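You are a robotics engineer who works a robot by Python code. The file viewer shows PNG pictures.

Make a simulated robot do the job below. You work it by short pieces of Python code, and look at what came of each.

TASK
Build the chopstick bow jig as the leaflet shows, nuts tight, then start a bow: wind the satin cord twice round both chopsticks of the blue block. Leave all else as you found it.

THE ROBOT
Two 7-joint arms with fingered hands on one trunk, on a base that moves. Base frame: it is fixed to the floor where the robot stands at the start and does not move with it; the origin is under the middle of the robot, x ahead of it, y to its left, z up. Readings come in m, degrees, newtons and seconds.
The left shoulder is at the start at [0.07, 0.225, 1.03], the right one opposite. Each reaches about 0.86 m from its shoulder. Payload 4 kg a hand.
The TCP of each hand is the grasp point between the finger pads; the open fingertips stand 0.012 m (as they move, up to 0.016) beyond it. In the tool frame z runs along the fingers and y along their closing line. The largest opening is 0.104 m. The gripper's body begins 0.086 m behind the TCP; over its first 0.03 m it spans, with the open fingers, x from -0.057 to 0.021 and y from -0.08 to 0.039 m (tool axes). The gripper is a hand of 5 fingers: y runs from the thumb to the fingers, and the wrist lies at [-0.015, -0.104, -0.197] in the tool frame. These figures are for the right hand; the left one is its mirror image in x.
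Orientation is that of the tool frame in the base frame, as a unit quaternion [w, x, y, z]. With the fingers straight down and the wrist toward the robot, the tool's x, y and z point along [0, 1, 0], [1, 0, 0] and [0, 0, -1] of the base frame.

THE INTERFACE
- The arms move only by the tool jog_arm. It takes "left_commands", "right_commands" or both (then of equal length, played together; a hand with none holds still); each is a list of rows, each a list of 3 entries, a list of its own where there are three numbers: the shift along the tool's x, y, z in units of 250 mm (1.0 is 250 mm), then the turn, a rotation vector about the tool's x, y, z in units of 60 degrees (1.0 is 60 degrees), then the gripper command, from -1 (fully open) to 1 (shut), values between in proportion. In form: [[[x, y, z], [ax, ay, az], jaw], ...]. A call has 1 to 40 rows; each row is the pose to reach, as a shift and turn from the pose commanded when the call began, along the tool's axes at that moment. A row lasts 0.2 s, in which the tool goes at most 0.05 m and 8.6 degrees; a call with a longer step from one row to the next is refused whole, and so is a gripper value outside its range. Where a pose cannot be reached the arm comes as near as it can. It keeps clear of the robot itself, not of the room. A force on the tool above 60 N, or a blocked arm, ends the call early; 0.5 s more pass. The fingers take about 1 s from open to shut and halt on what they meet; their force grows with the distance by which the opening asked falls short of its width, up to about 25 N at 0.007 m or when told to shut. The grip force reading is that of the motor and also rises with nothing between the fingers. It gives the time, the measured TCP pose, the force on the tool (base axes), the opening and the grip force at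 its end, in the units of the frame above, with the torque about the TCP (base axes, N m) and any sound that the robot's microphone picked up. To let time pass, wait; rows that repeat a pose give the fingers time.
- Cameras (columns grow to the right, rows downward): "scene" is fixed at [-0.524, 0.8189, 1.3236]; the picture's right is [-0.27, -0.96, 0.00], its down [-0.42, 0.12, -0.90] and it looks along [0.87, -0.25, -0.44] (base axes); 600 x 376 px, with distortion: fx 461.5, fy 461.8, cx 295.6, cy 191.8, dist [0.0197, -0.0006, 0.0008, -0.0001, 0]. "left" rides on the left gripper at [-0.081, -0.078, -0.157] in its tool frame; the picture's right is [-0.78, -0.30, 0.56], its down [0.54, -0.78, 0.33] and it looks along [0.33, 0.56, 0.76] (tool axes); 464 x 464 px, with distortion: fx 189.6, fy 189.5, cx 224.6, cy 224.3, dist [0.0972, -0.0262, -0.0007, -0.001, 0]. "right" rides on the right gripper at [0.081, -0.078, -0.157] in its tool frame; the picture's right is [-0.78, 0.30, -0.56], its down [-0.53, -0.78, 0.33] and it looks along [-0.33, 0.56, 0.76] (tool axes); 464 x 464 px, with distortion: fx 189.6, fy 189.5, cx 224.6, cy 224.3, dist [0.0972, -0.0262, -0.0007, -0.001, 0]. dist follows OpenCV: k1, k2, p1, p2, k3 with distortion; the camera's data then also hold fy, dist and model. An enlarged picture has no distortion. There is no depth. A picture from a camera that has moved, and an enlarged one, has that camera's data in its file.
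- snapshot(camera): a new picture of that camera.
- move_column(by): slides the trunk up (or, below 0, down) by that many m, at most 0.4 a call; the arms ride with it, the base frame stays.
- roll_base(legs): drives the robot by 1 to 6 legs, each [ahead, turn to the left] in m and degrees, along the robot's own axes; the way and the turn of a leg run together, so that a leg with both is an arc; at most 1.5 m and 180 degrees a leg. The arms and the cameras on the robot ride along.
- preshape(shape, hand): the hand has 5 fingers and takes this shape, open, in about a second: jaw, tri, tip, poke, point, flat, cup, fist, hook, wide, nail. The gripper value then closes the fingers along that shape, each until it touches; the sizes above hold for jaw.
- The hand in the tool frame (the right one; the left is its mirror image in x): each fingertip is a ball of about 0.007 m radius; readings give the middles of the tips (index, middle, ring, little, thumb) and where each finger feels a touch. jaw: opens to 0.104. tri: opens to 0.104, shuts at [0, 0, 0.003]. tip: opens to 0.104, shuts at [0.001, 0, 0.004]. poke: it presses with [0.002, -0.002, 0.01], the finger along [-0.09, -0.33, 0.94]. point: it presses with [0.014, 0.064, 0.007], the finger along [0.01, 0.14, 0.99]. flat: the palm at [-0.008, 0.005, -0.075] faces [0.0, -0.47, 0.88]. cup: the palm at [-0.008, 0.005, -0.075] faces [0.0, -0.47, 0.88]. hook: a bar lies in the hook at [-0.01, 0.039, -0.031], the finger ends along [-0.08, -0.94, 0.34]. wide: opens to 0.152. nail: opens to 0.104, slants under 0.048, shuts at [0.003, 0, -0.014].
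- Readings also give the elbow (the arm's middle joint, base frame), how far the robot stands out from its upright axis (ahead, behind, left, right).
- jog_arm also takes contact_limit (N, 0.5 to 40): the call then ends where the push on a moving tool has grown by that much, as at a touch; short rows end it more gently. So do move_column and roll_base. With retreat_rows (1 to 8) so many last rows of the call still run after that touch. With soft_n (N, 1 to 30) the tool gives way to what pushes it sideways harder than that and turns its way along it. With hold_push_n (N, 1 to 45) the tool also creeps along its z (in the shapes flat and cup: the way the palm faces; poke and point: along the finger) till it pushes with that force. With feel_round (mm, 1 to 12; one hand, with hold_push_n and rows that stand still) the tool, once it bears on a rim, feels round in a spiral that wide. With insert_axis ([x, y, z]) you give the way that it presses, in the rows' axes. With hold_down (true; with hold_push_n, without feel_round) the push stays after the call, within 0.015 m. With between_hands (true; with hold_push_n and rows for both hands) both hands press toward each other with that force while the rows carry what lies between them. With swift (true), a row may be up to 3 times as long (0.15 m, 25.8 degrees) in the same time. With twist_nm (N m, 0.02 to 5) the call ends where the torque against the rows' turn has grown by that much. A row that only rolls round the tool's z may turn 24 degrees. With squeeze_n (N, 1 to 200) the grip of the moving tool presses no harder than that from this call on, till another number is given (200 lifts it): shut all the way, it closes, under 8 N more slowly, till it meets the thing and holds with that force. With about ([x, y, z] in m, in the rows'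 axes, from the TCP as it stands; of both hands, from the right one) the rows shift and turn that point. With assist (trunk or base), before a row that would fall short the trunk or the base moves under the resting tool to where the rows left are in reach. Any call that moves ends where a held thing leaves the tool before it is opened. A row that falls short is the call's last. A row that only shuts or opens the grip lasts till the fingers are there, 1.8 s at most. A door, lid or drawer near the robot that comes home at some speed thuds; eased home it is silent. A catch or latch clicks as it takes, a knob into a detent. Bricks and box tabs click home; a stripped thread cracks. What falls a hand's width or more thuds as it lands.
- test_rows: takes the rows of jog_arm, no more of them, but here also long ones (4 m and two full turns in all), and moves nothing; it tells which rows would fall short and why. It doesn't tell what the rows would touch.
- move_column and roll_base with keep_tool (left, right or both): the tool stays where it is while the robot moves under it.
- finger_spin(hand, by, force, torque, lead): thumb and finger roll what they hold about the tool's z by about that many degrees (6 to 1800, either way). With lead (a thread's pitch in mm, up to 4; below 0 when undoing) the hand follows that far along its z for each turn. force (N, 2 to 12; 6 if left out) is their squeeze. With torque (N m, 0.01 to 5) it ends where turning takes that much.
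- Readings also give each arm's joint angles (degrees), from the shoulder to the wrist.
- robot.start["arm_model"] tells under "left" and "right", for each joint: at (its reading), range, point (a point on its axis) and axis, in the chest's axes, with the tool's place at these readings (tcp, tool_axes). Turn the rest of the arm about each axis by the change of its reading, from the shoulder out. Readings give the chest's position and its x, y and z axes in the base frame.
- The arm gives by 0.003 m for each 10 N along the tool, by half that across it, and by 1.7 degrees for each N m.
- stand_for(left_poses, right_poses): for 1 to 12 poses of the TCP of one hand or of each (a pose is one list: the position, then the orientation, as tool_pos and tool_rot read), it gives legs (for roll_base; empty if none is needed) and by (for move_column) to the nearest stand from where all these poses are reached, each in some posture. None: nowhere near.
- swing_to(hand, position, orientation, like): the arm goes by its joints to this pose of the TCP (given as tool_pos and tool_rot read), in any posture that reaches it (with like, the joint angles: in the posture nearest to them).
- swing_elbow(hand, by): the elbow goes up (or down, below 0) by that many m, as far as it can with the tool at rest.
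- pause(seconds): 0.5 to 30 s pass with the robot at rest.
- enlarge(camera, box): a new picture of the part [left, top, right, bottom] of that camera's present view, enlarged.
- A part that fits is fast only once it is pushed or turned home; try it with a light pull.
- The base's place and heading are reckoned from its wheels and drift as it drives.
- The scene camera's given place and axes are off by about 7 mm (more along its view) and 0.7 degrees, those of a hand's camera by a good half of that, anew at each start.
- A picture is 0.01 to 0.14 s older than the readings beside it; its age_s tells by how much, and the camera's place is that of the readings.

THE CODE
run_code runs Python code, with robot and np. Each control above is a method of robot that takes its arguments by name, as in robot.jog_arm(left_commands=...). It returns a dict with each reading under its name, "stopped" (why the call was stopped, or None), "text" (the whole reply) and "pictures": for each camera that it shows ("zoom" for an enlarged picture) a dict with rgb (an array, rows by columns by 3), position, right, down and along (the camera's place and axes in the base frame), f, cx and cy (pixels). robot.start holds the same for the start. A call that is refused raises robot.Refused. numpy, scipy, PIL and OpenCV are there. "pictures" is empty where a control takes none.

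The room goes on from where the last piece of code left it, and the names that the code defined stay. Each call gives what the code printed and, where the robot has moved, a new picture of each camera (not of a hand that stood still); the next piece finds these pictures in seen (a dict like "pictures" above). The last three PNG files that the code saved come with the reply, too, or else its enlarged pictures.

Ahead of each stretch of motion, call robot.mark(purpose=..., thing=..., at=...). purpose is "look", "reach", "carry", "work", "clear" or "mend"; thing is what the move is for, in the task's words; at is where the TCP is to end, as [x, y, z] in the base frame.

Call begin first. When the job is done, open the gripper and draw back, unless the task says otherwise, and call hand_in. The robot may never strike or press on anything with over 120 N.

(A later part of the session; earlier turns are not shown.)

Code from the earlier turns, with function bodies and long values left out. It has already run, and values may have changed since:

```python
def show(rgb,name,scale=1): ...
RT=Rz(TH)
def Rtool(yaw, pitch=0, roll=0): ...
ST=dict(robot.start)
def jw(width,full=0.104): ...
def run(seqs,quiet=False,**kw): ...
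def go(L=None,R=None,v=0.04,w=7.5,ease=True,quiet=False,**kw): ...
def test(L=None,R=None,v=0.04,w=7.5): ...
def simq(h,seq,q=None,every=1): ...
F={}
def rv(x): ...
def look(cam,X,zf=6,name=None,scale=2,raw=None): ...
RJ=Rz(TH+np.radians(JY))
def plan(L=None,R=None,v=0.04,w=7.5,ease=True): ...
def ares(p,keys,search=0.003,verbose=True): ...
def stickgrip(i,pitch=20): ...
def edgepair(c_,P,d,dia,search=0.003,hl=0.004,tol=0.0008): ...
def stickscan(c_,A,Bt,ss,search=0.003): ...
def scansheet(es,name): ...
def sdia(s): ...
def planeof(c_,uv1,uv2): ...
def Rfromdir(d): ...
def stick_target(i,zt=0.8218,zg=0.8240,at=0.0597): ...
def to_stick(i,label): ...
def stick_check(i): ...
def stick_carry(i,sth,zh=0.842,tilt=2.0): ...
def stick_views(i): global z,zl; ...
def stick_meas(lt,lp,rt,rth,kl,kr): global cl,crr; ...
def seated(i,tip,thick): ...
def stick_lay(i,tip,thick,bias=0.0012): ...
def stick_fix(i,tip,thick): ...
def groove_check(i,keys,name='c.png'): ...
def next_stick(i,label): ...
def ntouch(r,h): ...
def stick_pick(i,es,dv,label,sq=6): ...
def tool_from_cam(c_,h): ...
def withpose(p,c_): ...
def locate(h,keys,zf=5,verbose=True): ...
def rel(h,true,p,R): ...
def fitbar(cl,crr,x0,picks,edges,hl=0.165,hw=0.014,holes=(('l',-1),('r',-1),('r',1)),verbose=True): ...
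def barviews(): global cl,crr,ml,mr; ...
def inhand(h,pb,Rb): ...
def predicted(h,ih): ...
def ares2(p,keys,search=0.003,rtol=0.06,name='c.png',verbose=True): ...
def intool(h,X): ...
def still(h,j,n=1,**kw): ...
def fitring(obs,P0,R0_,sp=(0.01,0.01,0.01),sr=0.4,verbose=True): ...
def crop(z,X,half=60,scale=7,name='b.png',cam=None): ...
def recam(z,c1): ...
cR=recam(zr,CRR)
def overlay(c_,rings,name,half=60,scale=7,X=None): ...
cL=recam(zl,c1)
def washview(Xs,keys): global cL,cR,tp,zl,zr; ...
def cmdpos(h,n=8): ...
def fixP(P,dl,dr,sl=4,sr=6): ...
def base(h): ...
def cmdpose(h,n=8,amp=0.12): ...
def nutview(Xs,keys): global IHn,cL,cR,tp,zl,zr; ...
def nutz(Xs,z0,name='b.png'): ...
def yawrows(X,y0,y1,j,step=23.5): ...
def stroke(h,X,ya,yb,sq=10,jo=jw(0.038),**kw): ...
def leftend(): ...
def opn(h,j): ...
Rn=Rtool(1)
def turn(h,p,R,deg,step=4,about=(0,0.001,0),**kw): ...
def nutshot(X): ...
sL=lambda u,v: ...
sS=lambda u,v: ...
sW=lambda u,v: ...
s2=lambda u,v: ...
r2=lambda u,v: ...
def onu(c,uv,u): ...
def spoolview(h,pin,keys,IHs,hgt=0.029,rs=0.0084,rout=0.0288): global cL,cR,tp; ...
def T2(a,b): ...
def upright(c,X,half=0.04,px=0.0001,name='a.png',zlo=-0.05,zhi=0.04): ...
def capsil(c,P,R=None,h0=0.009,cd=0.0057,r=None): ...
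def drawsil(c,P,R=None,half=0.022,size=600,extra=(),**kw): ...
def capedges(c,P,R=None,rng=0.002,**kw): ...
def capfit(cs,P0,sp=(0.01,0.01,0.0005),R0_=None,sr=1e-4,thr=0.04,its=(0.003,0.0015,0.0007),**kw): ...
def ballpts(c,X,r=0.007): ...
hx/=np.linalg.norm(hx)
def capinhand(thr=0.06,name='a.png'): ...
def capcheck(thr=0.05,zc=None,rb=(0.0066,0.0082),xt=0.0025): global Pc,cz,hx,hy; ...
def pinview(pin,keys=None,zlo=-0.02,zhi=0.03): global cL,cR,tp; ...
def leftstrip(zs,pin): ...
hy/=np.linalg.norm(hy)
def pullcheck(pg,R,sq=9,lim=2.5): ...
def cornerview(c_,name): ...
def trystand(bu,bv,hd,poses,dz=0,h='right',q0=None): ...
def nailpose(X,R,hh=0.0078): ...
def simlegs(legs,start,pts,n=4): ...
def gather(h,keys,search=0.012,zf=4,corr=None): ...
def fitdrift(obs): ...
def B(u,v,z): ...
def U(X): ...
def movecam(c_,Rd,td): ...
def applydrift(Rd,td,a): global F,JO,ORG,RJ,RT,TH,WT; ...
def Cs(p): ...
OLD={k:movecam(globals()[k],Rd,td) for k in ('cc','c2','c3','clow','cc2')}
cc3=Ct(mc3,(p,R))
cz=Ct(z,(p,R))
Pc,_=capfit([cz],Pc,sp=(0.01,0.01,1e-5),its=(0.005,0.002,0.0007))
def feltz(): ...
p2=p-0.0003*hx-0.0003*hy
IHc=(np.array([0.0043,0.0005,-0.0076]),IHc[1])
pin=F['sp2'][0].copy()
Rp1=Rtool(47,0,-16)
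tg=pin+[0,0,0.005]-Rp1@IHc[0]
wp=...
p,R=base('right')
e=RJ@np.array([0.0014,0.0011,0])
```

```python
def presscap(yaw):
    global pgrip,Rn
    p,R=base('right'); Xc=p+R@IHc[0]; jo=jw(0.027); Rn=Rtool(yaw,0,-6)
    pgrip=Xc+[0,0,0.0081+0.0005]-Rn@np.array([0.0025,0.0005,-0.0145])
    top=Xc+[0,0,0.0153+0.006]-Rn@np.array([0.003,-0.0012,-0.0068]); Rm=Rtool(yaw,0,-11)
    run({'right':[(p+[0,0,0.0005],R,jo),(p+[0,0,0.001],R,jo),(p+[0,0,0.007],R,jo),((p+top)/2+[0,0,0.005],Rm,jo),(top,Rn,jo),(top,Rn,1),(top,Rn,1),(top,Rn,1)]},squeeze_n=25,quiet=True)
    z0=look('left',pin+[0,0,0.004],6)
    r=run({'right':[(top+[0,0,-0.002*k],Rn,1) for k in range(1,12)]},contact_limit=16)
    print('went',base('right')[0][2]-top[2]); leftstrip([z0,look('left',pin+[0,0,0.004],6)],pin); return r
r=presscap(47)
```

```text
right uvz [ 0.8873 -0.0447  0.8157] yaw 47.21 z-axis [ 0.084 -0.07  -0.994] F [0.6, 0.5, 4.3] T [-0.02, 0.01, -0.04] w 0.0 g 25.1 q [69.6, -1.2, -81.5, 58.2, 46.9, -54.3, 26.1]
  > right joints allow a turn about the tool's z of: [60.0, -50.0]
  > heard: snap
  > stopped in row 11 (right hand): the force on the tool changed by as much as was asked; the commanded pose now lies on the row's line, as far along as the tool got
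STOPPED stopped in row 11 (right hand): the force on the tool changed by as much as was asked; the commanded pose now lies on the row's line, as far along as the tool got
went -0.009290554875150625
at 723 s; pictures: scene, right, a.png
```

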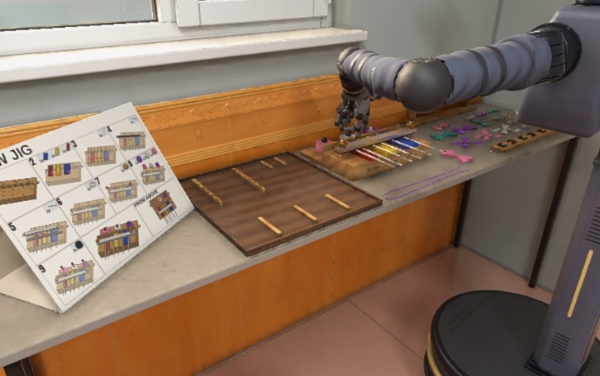

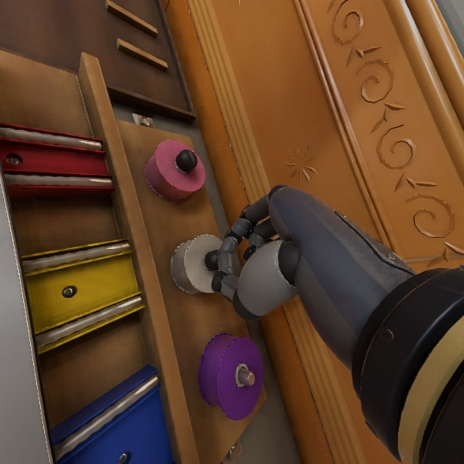

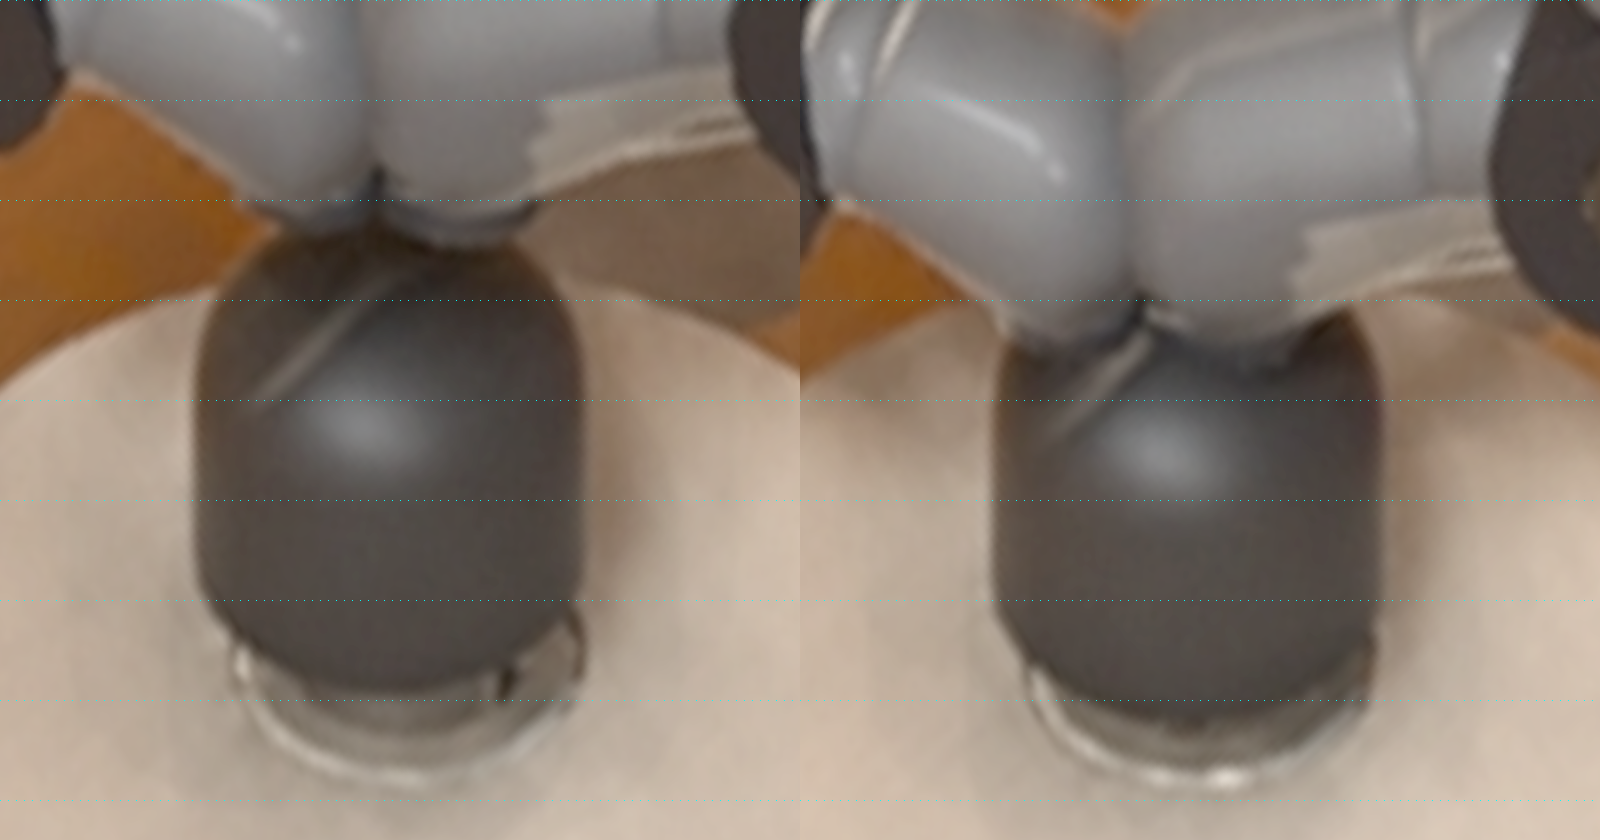

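```python
pullcheck(pgrip,Rn)
```

```text
right uvz [ 0.8847 -0.0463  0.8007] yaw 47.20 z-axis [ 0.083 -0.071 -0.994] F [-0.5, 0.8, -0.3] T [0.04, -0.03, 0.04] w 0.0135 g 8.7 q [68.3, -0.9, -81.8, 58.0, 45.9, -53.2, 26.3]
  > left_mean force: [0.14, -0.05, 0.02]
  > right_mean force: [-0.12, 0.25, 0.03]
  > right_touch: [[0.0022, 0.0088, -0.0109], -, -, -, [0.0013, -0.0111, -0.015]]
  > right joints allow a turn about the tool's z of: [60.0, -50.0]
right uvz [ 0.8853 -0.0468  0.8019] yaw 47.21 z-axis [ 0.084 -0.07  -0.994] F [1.1, 1.9, -0.6] T [0.01, 0.05, 0.03] w 0.0128 g 9.6 q [68.3, -0.8, -81.7, 58.3, 45.8, -53.4, 26.4]
  > right_touch: [[0.0017, 0.009, -0.0112], -, -, -, [0.0022, -0.0105, -0.0151]]
  > right joints allow a turn about the tool's z of: [60.0, -50.0]
  > stopped in row 4 (right hand): the force on the tool changed by as much as was asked; the commanded pose now lies on the row's line, as far along as the tool got
STOPPED stopped in row 4 (right hand): the force on the tool changed by as much as was asked; the commanded pose now lies on the row's line, as far along as the tool got
went 0.0006881309630438759
at 728 s; pictures: scene, right, a.png
```

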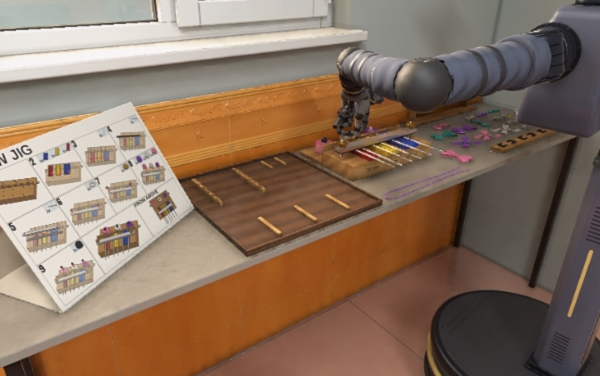

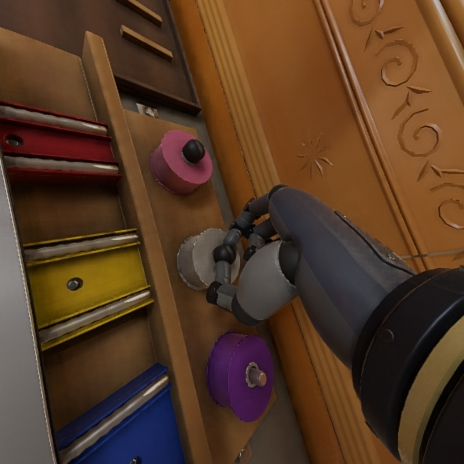

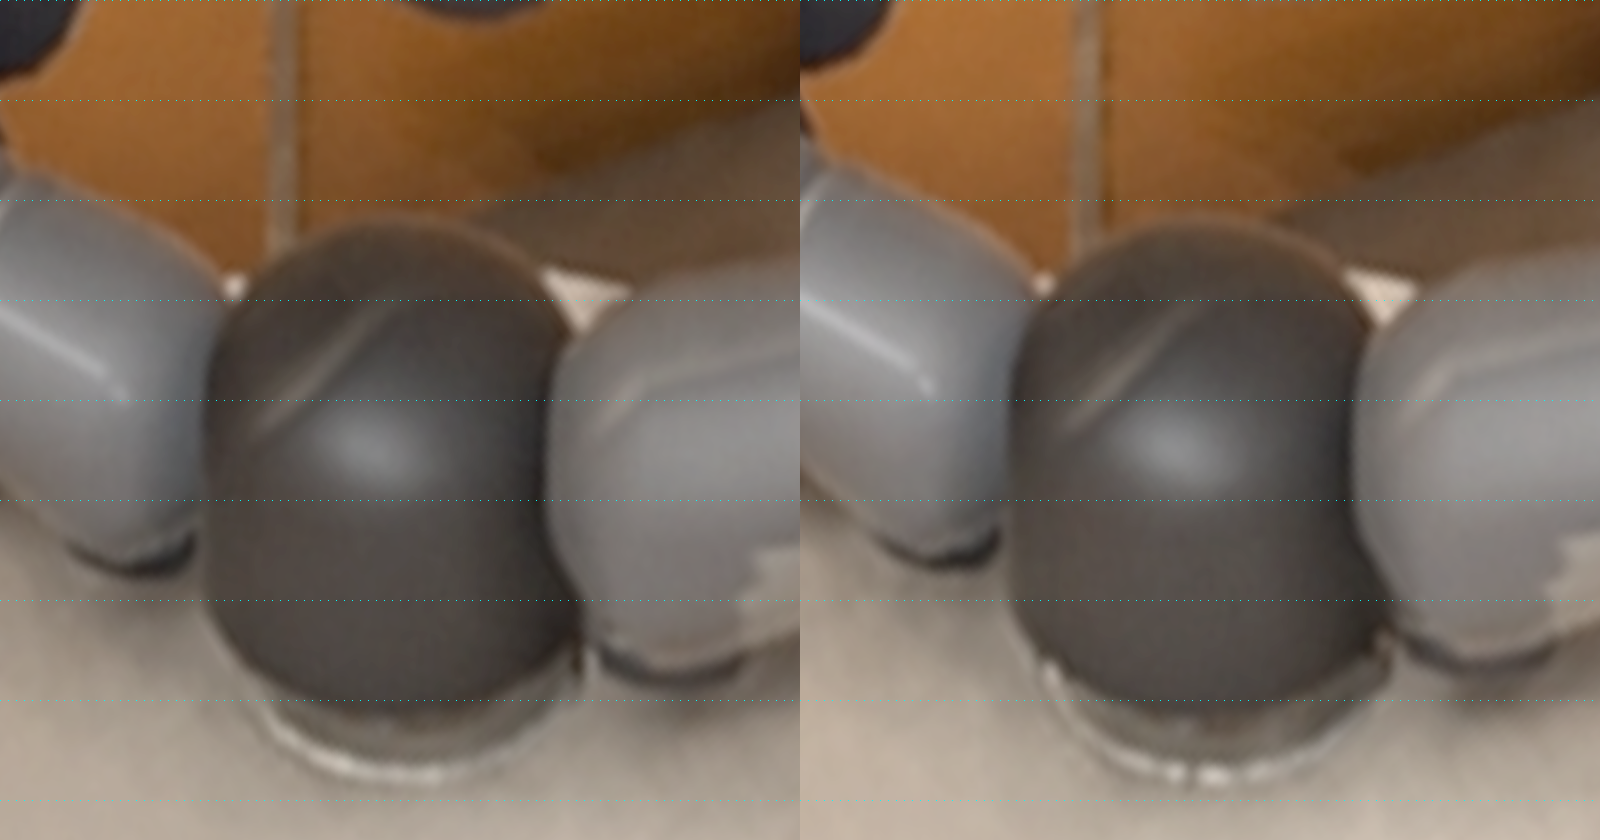

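```python
P3,_=capfit([cc3],B(0.7456,-0.9005,0.76),sp=(0.01,0.01,1e-5),its=(0.004,0.002,0.001),thr=0.03); print(U(P3))
o3=OLD['c3']; P3o,_=capfit([o3],B(0.743,-0.902,0.761),sp=(0.01,0.01,1e-5),its=(0.003,0.001),thr=0.05); print('old',U(P3o))
ims=[drawsil(cc3,P3,half=0.04,size=400)]
for X in (B(0.729,-0.883,0.761),B(0.786,-0.880,0.761),B(0.668,-0.882,0.761)):
    best=None
    kw=dict(r=0.0072,h0=0.006,cd=0.0072)
    q_,n_=capsil(o3,X,**kw); ims.append(drawsil(o3,X,half=0.02,size=400,**kw))
show(np.hstack(ims),'a.png')
Rc3=Rtool(6,0,-17)
wp=[(base('right')[0]+[0,0,0.035],Rn,jw(0.03),0.018),(B(0.85,-0.10,0.868),Rtool(44,0,-9),jw(0.03)),(B(0.80,-0.33,0.885),Rtool(30,0,-14),jw(0.03)),(B(0.76,-0.76,0.855),Rtool(9,0,-17),jw(0.03)),(nailpose(P3,Rc3)+RT@[0,0.012,0.034],Rc3,jw(0.03),0.025)]
test(R=wp+[(nailpose(P3,Rc3),Rc3,jw(0.03))]); q=simq('right',plan(R=wp+[(nailpose(P3,Rc3),Rc3,jw(0.03))])['right'],every=4)
```

```text
capfit n [71] rms mm 0.32 tilt [-0. -0.]
[ 0.7446 -0.9008  0.76  ]
capfit n [61] rms mm 0.26 tilt [-0.  0.]
old [ 0.7429 -0.9015  0.761 ]
29 rows: every row is in reach
right fingertips at the last pose, as now bent (base frame): [[1.015, -0.591, 0.766], [0.998, -0.596, 0.812], [1.002, -0.609, 0.824], [1.006, -0.619, 0.832], [0.988, -0.604, 0.768]]
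0 [ 69.  -1. -81.  59.  46. -55.  27.] [ 0.68 -0.4   1.04]
4 [ 72.  15. -81.  89.  42. -71.  40.] [ 0.69 -0.49  1.05]
8 [ 69.  38. -80. 115.  38. -80.  49.] [ 0.66 -0.62  1.06]
12 [ 65.  64. -78. 128.  38. -74.  48.] [ 0.57 -0.73  1.09]
16 [ 60.  89. -78. 127.  41. -55.  42.] [ 0.45 -0.79  1.14]
20 [ 56. 103. -82. 114.  50. -35.  31.] [ 0.38 -0.8   1.18]
24 [ 51. 103. -86.  97.  60. -19.  19.] [ 0.39 -0.8   1.19]
28 [ 42.  96. -89.  79. 102.  -6. -21.] [ 0.42 -0.8   1.16]
at 728 s; pictures: scene, a.png
```

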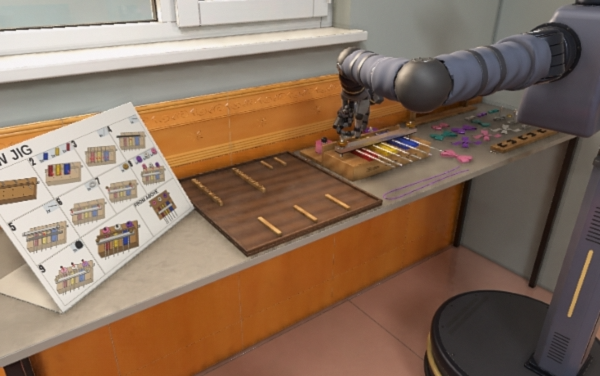

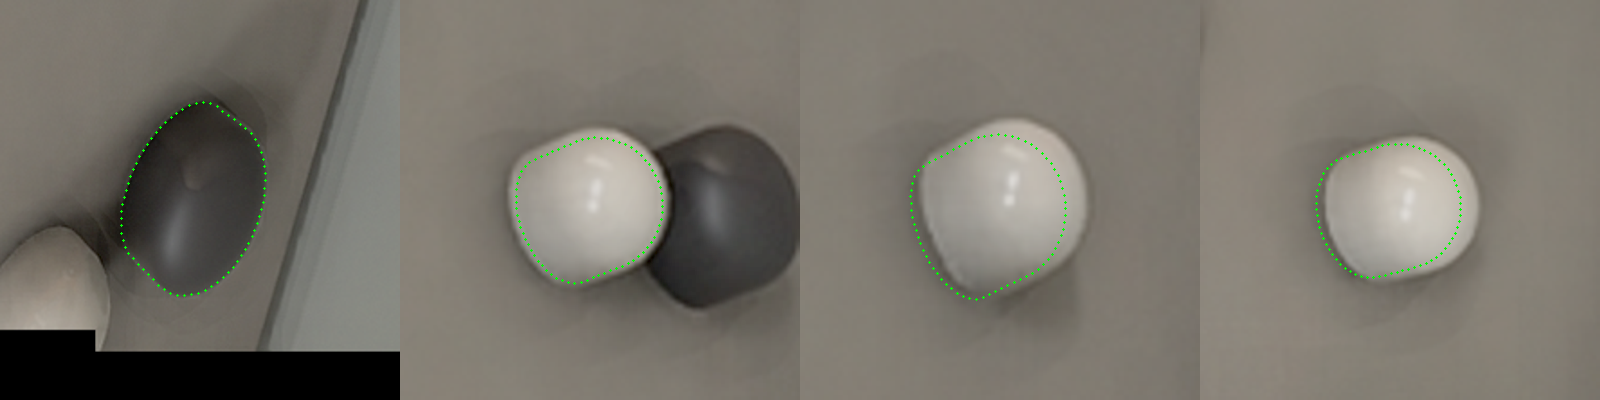

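```python
Rc3=Rtool(6,0,-16)
robot.mark(purpose='clear',thing='second black cap',at=(base('right')[0]+[0,0,0.035]).tolist())
opn('right',jw(0.03))
robot.mark(purpose='reach',thing='third black cap, by the side wall',at=nailpose(P3,Rc3).tolist())
wp=[(base('right')[0]+[0,0,0.035],Rn,jw(0.03),0.018),(B(0.85,-0.10,0.868),Rtool(44,0,-9),jw(0.03)),(B(0.80,-0.33,0.885),Rtool(30,0,-14),jw(0.03)),(B(0.76,-0.76,0.855),Rtool(9,0,-16),jw(0.03)),(nailpose(P3,Rc3)+RT@[0,0.010,0.030],Rc3,jw(0.03),0.025)]
r=go(R=wp); print(U(ST['right_elbow']))
Pc=P3.copy(); e=capcheck(zc=0.760,thr=0.04)
for zc in (0.758,0.759,0.76,0.761,0.762): print(zc,end=' '); capfit([cz],np.r_[Pc[:2],zc],sp=(0.01,0.01,1e-5),its=(0.003,0.001))
```

```text
right uvz [ 0.746  -0.8976  0.7858] yaw 6.13 z-axis [ 0.034 -0.273 -0.961] F [0.2, -0.1, -0.1] T [-0.01, -0.04, 0.0] w 0.0303 g 0.1 q [47.6, 99.7, -89.5, 83.8, 95.6, -10.1, -15.3]
  > right joints allow a turn about the tool's z of: [0.0, 0.0]
[ 0.4054 -0.8011  1.1734]
capfit n [72] rms mm 0.36 tilt [-0.  0.]
cap [ 0.7446 -0.901   0.76  ] cmd [ 0.7447 -0.897   0.7843] side err 0.0104 along 0.0008 heights 0.036868842419443215 0.03802462115067018
0.758 capfit n [72] rms mm 0.44 tilt [-0.  0.]
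0.759 capfit n [72] rms mm 0.46 tilt [-0.  0.]
0.76 capfit n [72] rms mm 0.46 tilt [-0.  0.]
0.761 capfit n [72] rms mm 0.47 tilt [0. 0.]
0.762 capfit n [72] rms mm 0.48 tilt [0. 0.]
at 735 s; pictures: scene, right, a.png
```

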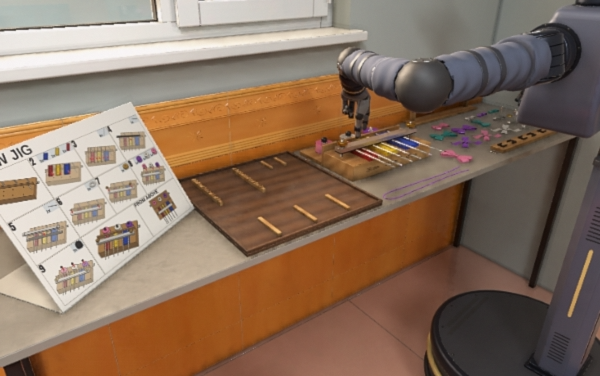

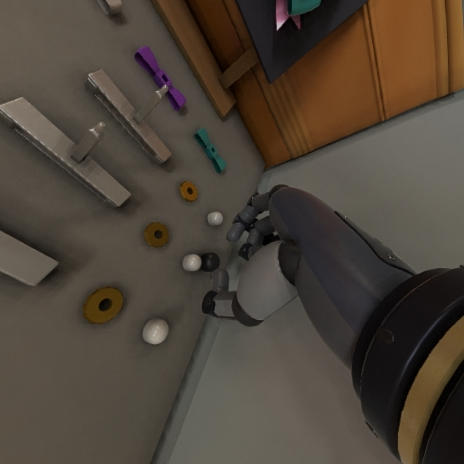

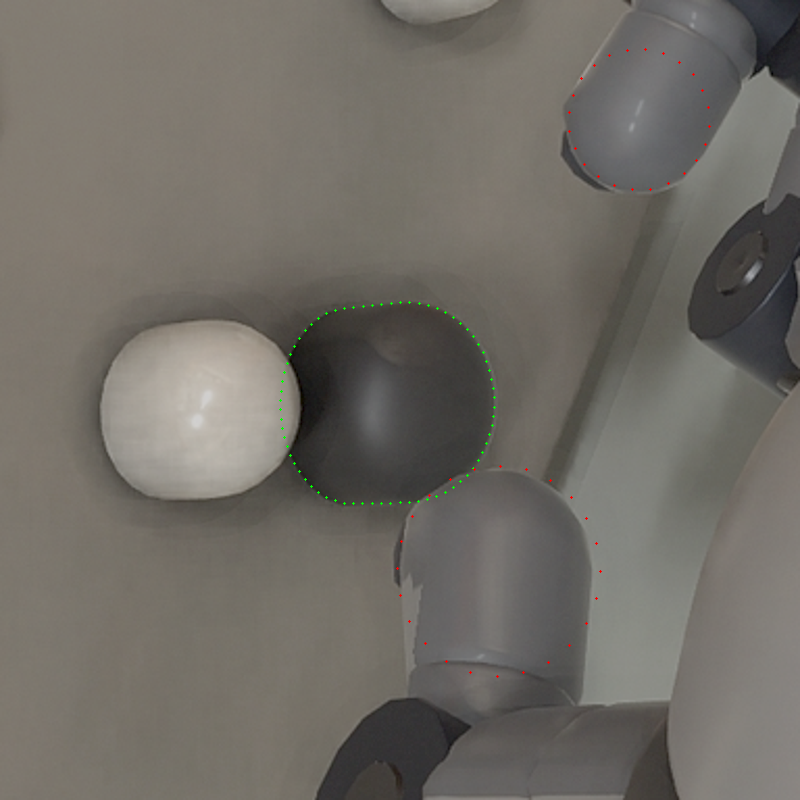

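```python
Rc3=Rtool(8,0,-16); tg=nailpose(B(0.7443,-0.9013,0.76),Rc3)
r=go(R=[(tg+[0,0,0.023],Rc3,jw(0.03),0.008),(tg+[0,0,0.005],Rc3,jw(0.028),0.007),(tg+[0,0,-0.003],Rc3,jw(0.028),0.002)],v=0.01,contact_limit=2.5)
print(ST['right_fingertips'])
zc=feltz() if any(x is not None for x in ST['right_touch']) else 0.76
print('felt',zc); e=capcheck(zc=zc)
```

```text
right uvz [ 0.7458 -0.9075  0.7547] yaw 7.79 z-axis [ 0.041 -0.27  -0.962] F [-0.3, 0.4, 1.5] T [0.01, -0.01, 0.0] w 0.0287 g 0.1 q [57.1, 95.8, -102.0, 77.5, 122.7, -7.8, -44.2]
  > right_touch: [[0.0054, 0.0168, -0.0069], -, -, -, -]
  > right joints allow a turn about the tool's z of: [0.0, 0.0]
  > stopped in row 10 (right hand): the force on the tool changed by as much as was asked; the commanded pose now lies on the row's line, as far along as the tool got
STOPPED stopped in row 10 (right hand): the force on the tool changed by as much as was asked; the commanded pose now lies on the row's line, as far along as the tool got
[[0.002, 0.0208, -0.0136], [-0.0095, -0.0035, -0.0469], [-0.0251, -0.0063, -0.056], [-0.0361, -0.0083, -0.0616], [0.0019, -0.0221, -0.0143]]
felt 0.7596974664521109
capfit n [63] rms mm 0.32 tilt [ 0. -0.]
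cap [ 0.7451 -0.902   0.7597] cmd [ 0.7448 -0.9073  0.7545] side err 0.0010 along -0.0009 heights 0.0074287616111308186 0.00860265556226214
at 738 s; pictures: scene, right, a.png
```

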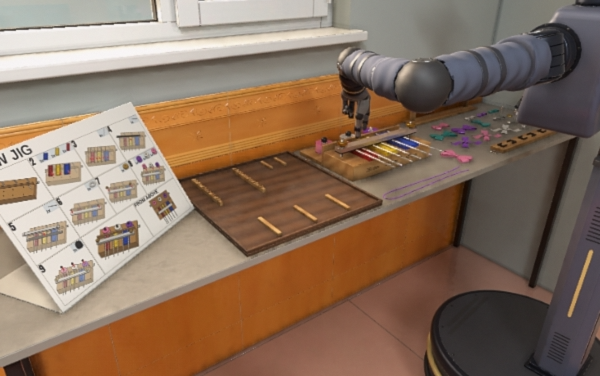

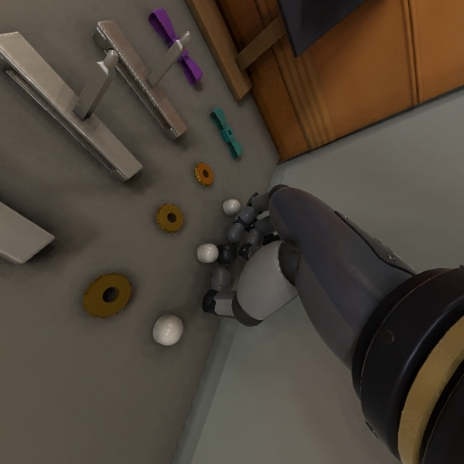

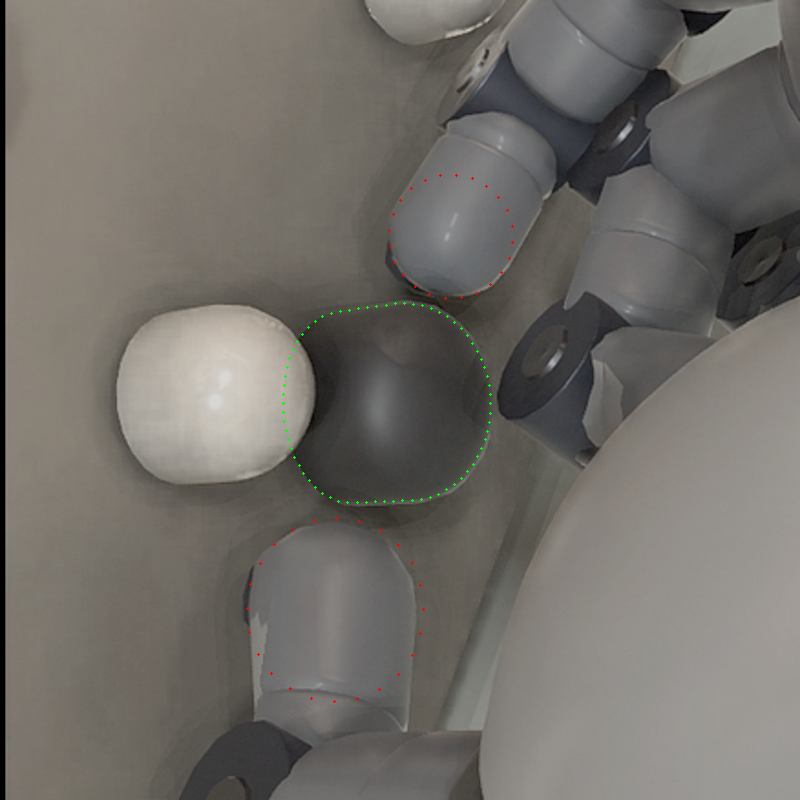

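```python
p,R=base('right'); p2=p-0.0008*hx+0.0007*hy
r=run({'right':[(p2,R,jw(0.026))]+[(p2,R,1)]*6},squeeze_n=6,hold_push_n=2.5)
p,R=base('right'); IHc=(np.array([0.0043,0.0005,-0.0076]),R.T.copy())
if 0.012<ST['right_width']<0.021:
    robot.mark(purpose='carry',thing='third black cap to the right spool pin',at=(F['sp3'][0]+[0,0,-0.01]).tolist())
    r=go(R=[(p+[0,0,0.016],R,1,0.005),(p+RT@[0,0.004,0.03],R,1)],v=0.01)
    P2,R2=capinhand()
```

```text
right uvz [ 0.7457 -0.9091  0.7547] yaw 7.79 z-axis [ 0.041 -0.27  -0.962] F [-0.5, 0.6, 1.9] T [0.07, 0.01, -0.04] w 0.0161 g 6.0 q [57.9, 95.5, -102.8, 77.1, 124.2, -7.9, -45.8]
  > left_mean force: [0.01, 0.12, -0.02]
  > right_mean force: [0.14, 0.24, 2.91]
  > right_touch: [[0.0034, 0.0098, -0.0125], -, -, -, [0.0016, -0.0102, -0.0135]]
  > right joints allow a turn about the tool's z of: [0.0, 0.0]
right uvz [ 0.7444 -0.9052  0.7825] yaw 7.69 z-axis [ 0.041 -0.27  -0.962] F [0.0, -0.3, 0.2] T [-0.01, 0.02, 0.0] w 0.016 g 5.8 q [52.2, 99.1, -93.7, 81.3, 110.1, -10.7, -31.9]
  > right_touch: [[0.0019, 0.0098, -0.0145], -, -, -, [0.0009, -0.0101, -0.0135]]
  > right joints allow a turn about the tool's z of: [0.0, 0.0]
capfit n [57] rms mm 0.17 tilt [-1.2  1.6]
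in tool [ 0.0037 -0.0002 -0.0079] was [ 0.0043  0.0005 -0.0076] axis [0.0335 0.0097 0.9994]
at 742 s; pictures: scene, right, a.png
```

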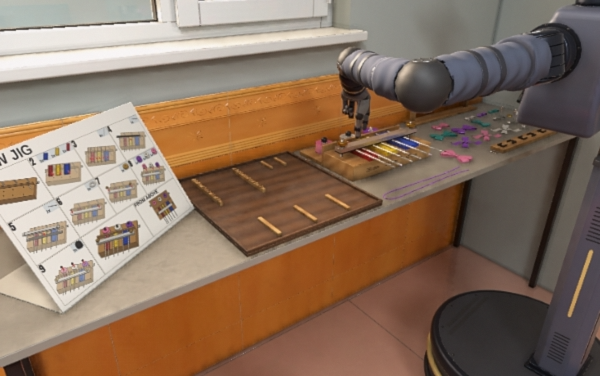

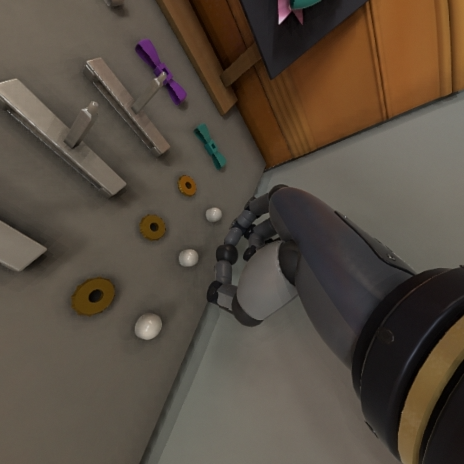

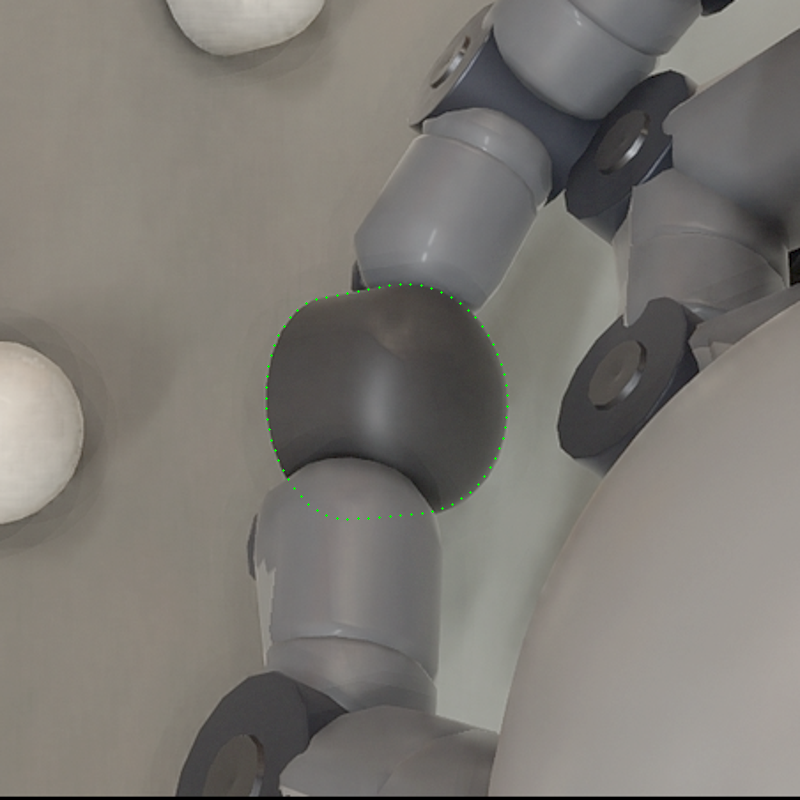

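```python
IHc=(np.array([0.0038,-0.0001,-0.0077]),IHc[1])
pin=F['sp3'][0].copy(); Rp1=Rtool(42,0,-16)
tg=pin+[0,0,0.005]-Rp1@IHc[0]+RJ@[0.0008,0.0008,0]
wp=[(B(0.75,-0.87,0.825),Rtool(8,0,-16),1,0.025),(B(0.76,-0.76,0.855),Rtool(10,0,-16),1),(B(0.815,-0.35,0.872),Rtool(30,0,-16),1),(B(0.87,-0.19,0.858),Rtool(40,0,-16),1),(tg+[0,0,0.018],Rp1,1,0.02),(tg,Rp1,1,0.008)]
r=go(R=wp,v=0.038)
pinview(pin,['bJB','studR'])
```

```text
right uvz [ 0.888  -0.1532  0.8144] yaw 41.80 z-axis [ 0.181 -0.2   -0.963] F [-0.2, 0.6, -0.1] T [0.03, 0.01, -0.01] w 0.0153 g 5.8 q [66.0, 14.4, -80.6, 80.6, 33.1, -65.9, 34.3]
  > right_touch: [[0.0021, 0.0104, -0.0118], -, -, -, [0.0011, -0.0095, -0.0144]]
  > right joints allow a turn about the tool's z of: [90.0, -90.0]
resect shift [-0.28 -0.82 -0.11] [-0.01  0.   -0.  ] res [-0.01  0.03]
cam-cmd [-0.0006 -0.0001 -0.0001]
s [-0.2641 -0.9645  0.    ]
s [-0.6513 -0.7588  0.    ]
at 748 s; pictures: scene, right, c.png, a.png
```

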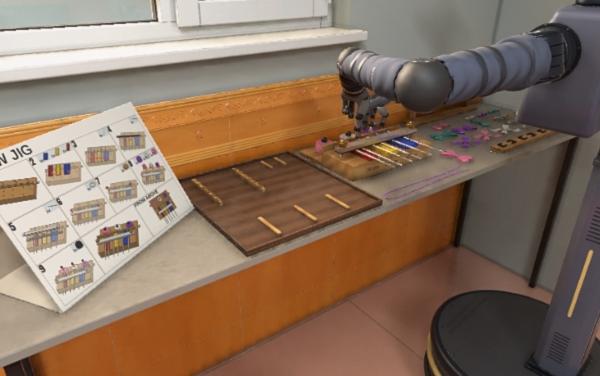

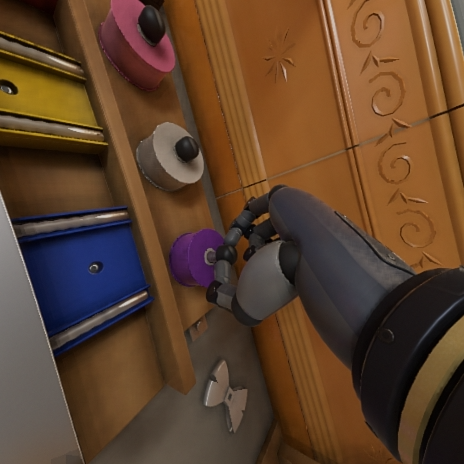

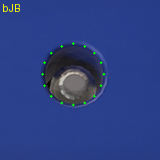

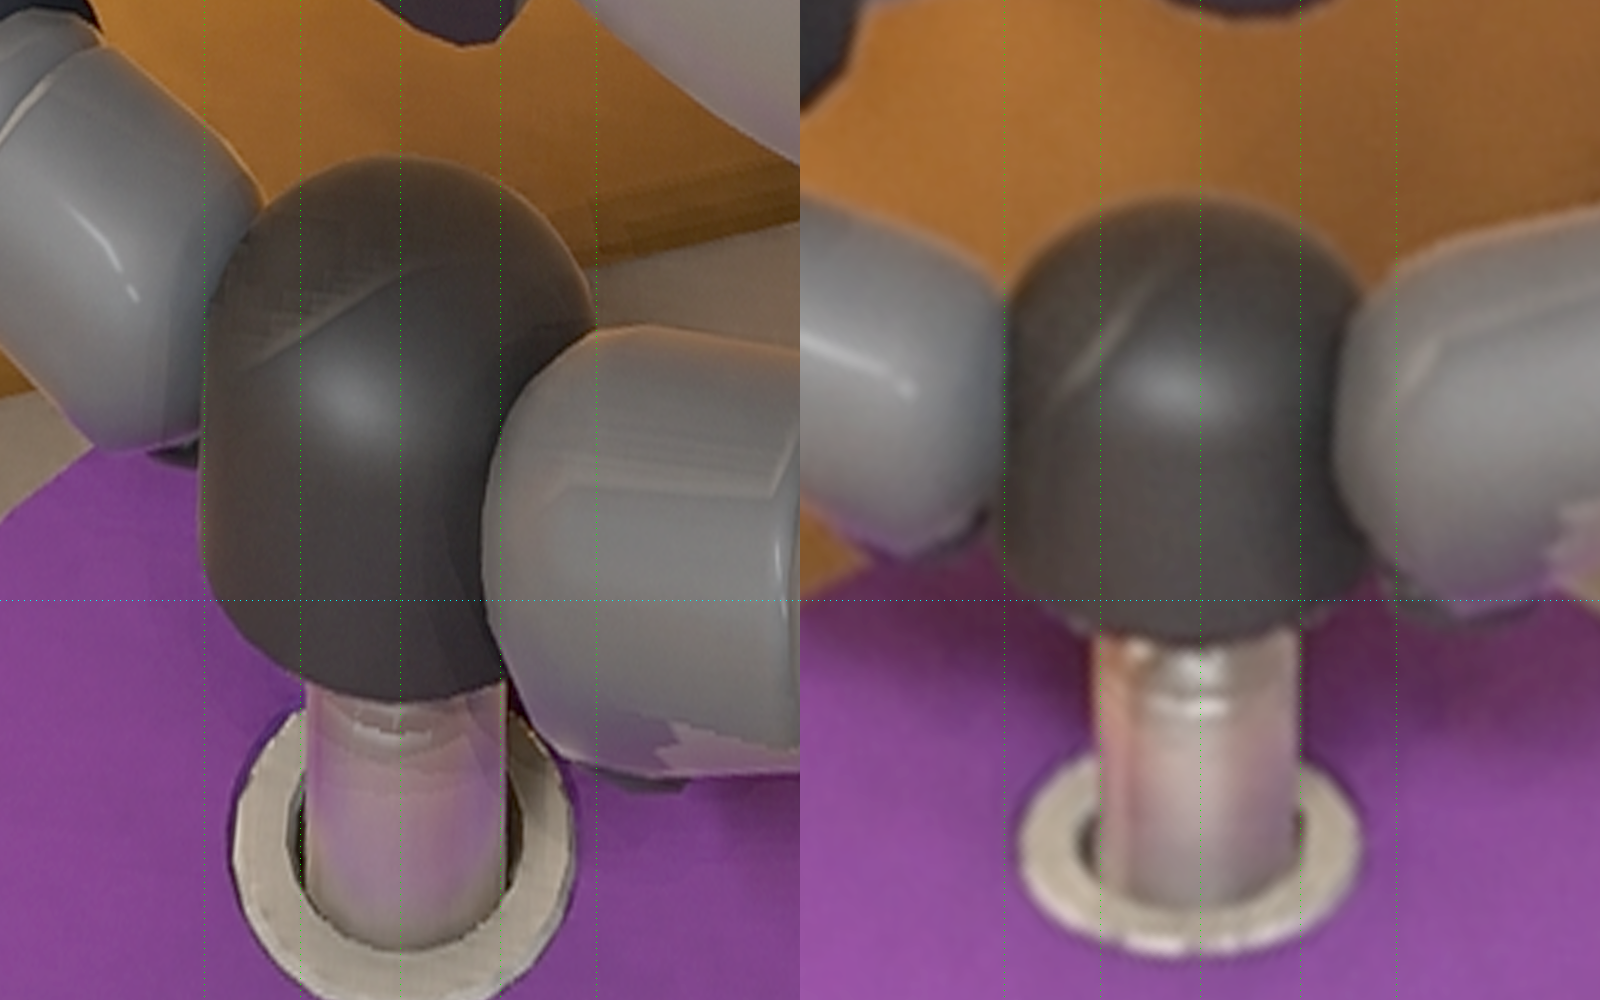

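```python
p,R=base('right'); e=RJ@np.array([0.0008,-0.0006,0])
robot.mark(purpose='work',thing='press the third black cap onto the right spool pin',at=(p+e+[0,0,-0.016]).tolist())
r=go(R=[(p+e+[0,0,-0.002],R,1,0.003),(p+e+[0,0,-0.0155],R,1,0.003)],v=0.003,contact_limit=3)
print('went',base('right')[0][2]-p[2])
pinview(pin)
```

```text
right uvz [ 0.889  -0.154   0.8075] yaw 42.04 z-axis [ 0.185 -0.2   -0.962] F [0.6, -0.6, 0.3] T [0.0, -0.02, 0.0] w 0.0149 g 6.2 q [65.4, 14.3, -80.6, 80.0, 32.6, -65.1, 34.2]
  > right_touch: [[0.0026, 0.0086, -0.0134], -, -, -, [-0.0004, -0.0101, -0.0144]]
  > right joints allow a turn about the tool's z of: [90.0, -90.0]
  > stopped in row 5 (right hand): the force on the tool changed by as much as was asked; the commanded pose now lies on the row's line, as far along as the tool got
STOPPED stopped in row 5 (right hand): the force on the tool changed by as much as was asked; the commanded pose now lies on the row's line, as far along as the tool got
went -0.006456475954468632
s [-0.2644 -0.9644  0.    ]
s [-0.6513 -0.7588  0.    ]
at 750 s; pictures: scene, right, a.png
```

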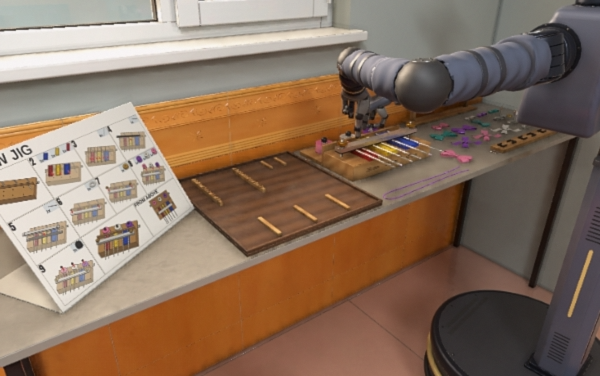

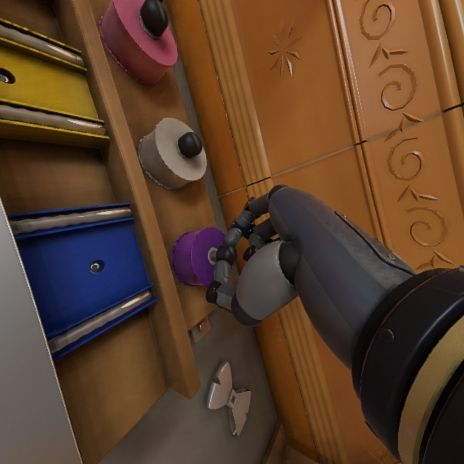

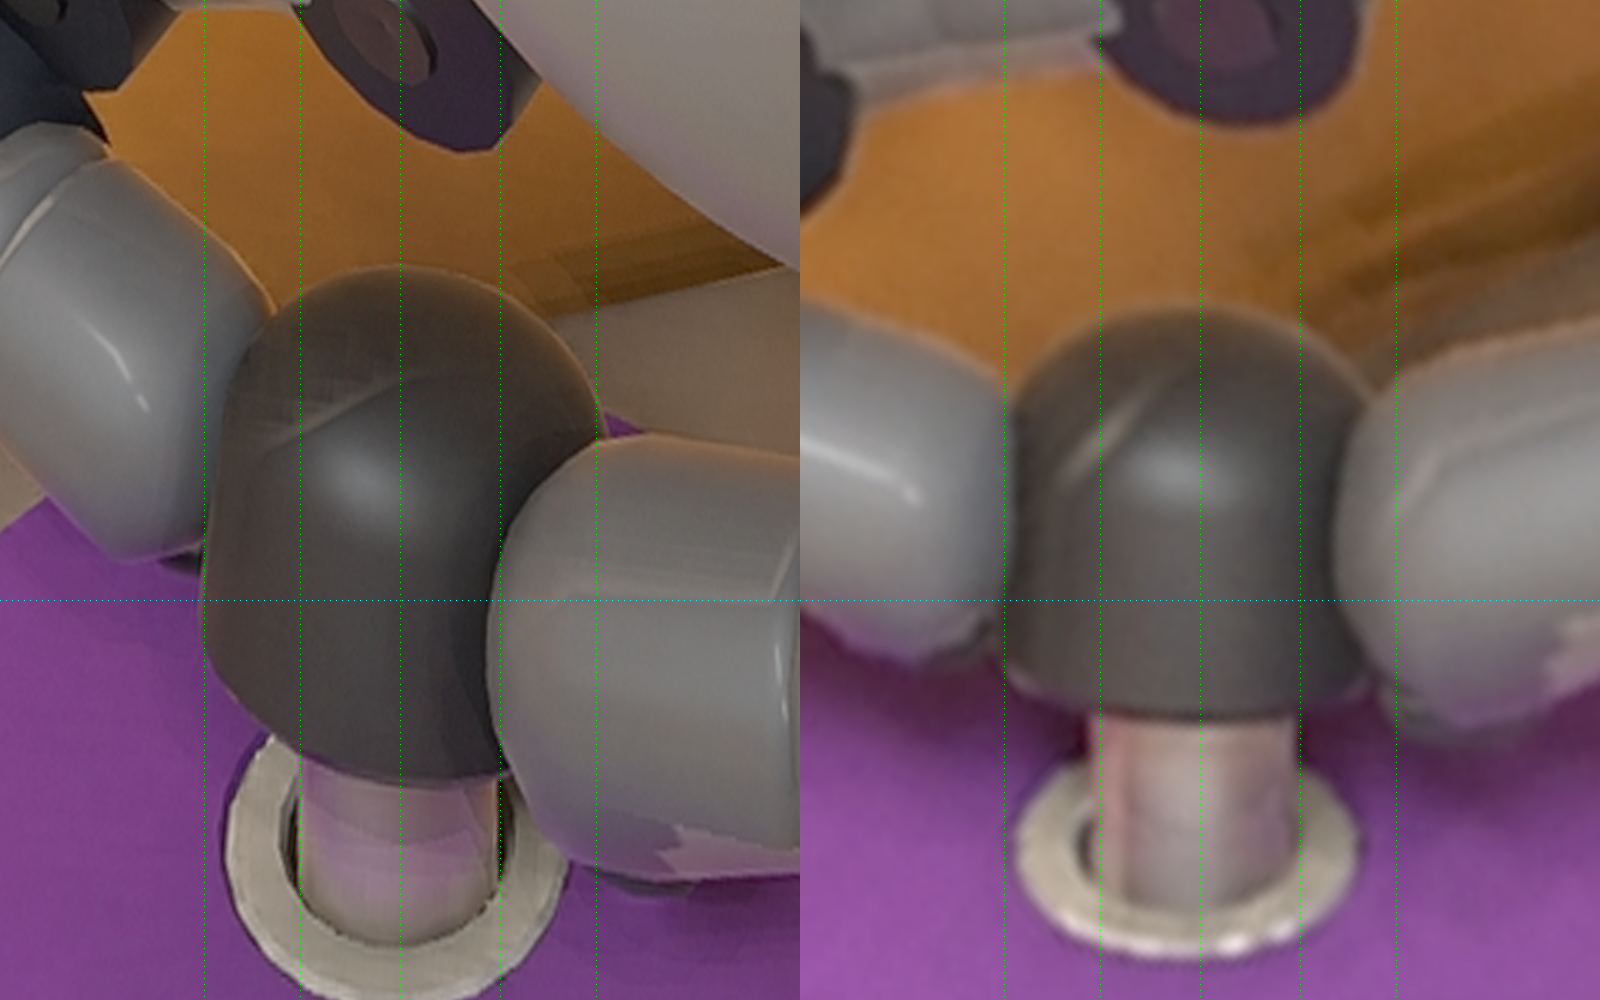

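```python
p,R=base('right'); P=p+R@IHc[0]; hy=R[:,1].copy(); hx=np.cross(hy,[0,0,-1.]); hx/=np.linalg.norm(hx)
pc=p+R@np.array([0.002,0,-0.0145])
for ta in (14,):
    Rt=rv(np.radians(ta)*np.cross([0,0,1.],-hx)); Pg=pc+Rt@(P-pc)
    P2,R2=capfit([cL,cR],Pg,sp=(0.002,0.002,0.002),R0_=Rt,sr=0.3,thr=0.03,its=(0.0015,0.001,0.0005))
    print('bottom-pin: x %.4f y %.4f z %.4f'%((P2-pin)@hx,(P2-pin)@hy,P2[2]-pin[2]),'axis x %.1f y %.1f'%(np.degrees(R2[:,2]@hx),np.degrees(R2[:,2]@hy)),'pinch-pin x %.4f'%((pc-pin)@hx), 'axis at 8mm x %.4f'%((P2+0.008*R2[:,2]-pin)@hx))
pr=[np.array([pin+[0.0049*np.cos(t),0.0049*np.sin(t),dz] for t in np.linspace(0,6.28,24)]) for dz in (-0.013,)]
show(np.hstack([drawsil(c,P2,R2,half=0.022,size=700,extra=pr) for c in (cL,cR)]),'a.png')
```

```text
capfit n [56, 65] rms mm 0.31 tilt [0.4 0.6]
bottom-pin: x -0.0014 y 0.0015 z -0.0040 axis x -14.6 y 0.0 pinch-pin x -0.0007 axis at 8mm x -0.0035
at 750 s; pictures: a.png
```

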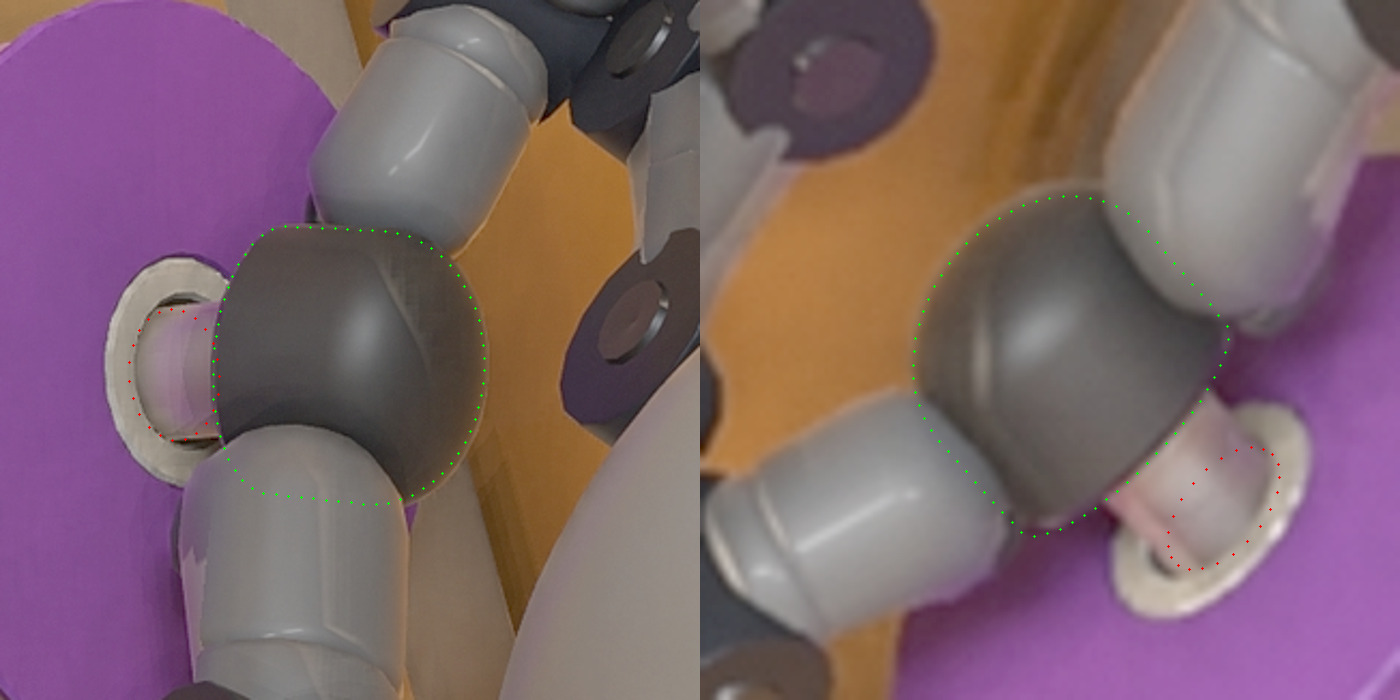

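```python
p,R=base('right'); e=0.002*hx
r=go(R=[(p+e+[0,0,-0.0003],R,1,0.001),(p+e+[0,0,-0.0095],R,1,0.002)],v=0.003,contact_limit=3)
print('went',base('right')[0][2]-p[2])
pinview(pin)
```

```text
right uvz [ 0.887  -0.1528  0.803 ] yaw 42.04 z-axis [ 0.185 -0.2   -0.962] F [0.6, -0.9, 0.9] T [0.02, 0.05, 0.0] w 0.015 g 5.9 q [64.8, 13.9, -80.8, 79.6, 31.9, -64.8, 34.5]
  > right_touch: [[0.0014, 0.009, -0.0119], -, -, -, [0.0004, -0.0097, -0.0134]]
  > right joints allow a turn about the tool's z of: [90.0, -80.0]
  > stopped in row 8 (right hand): the force on the tool changed by as much as was asked; the commanded pose now lies on the row's line, as far along as the tool got
STOPPED stopped in row 8 (right hand): the force on the tool changed by as much as was asked; the commanded pose now lies on the row's line, as far along as the tool got
went -0.006324403465760464
s [-0.271  -0.9626  0.    ]
s [-0.6513 -0.7588  0.    ]
at 752 s; pictures: scene, right, a.png
```

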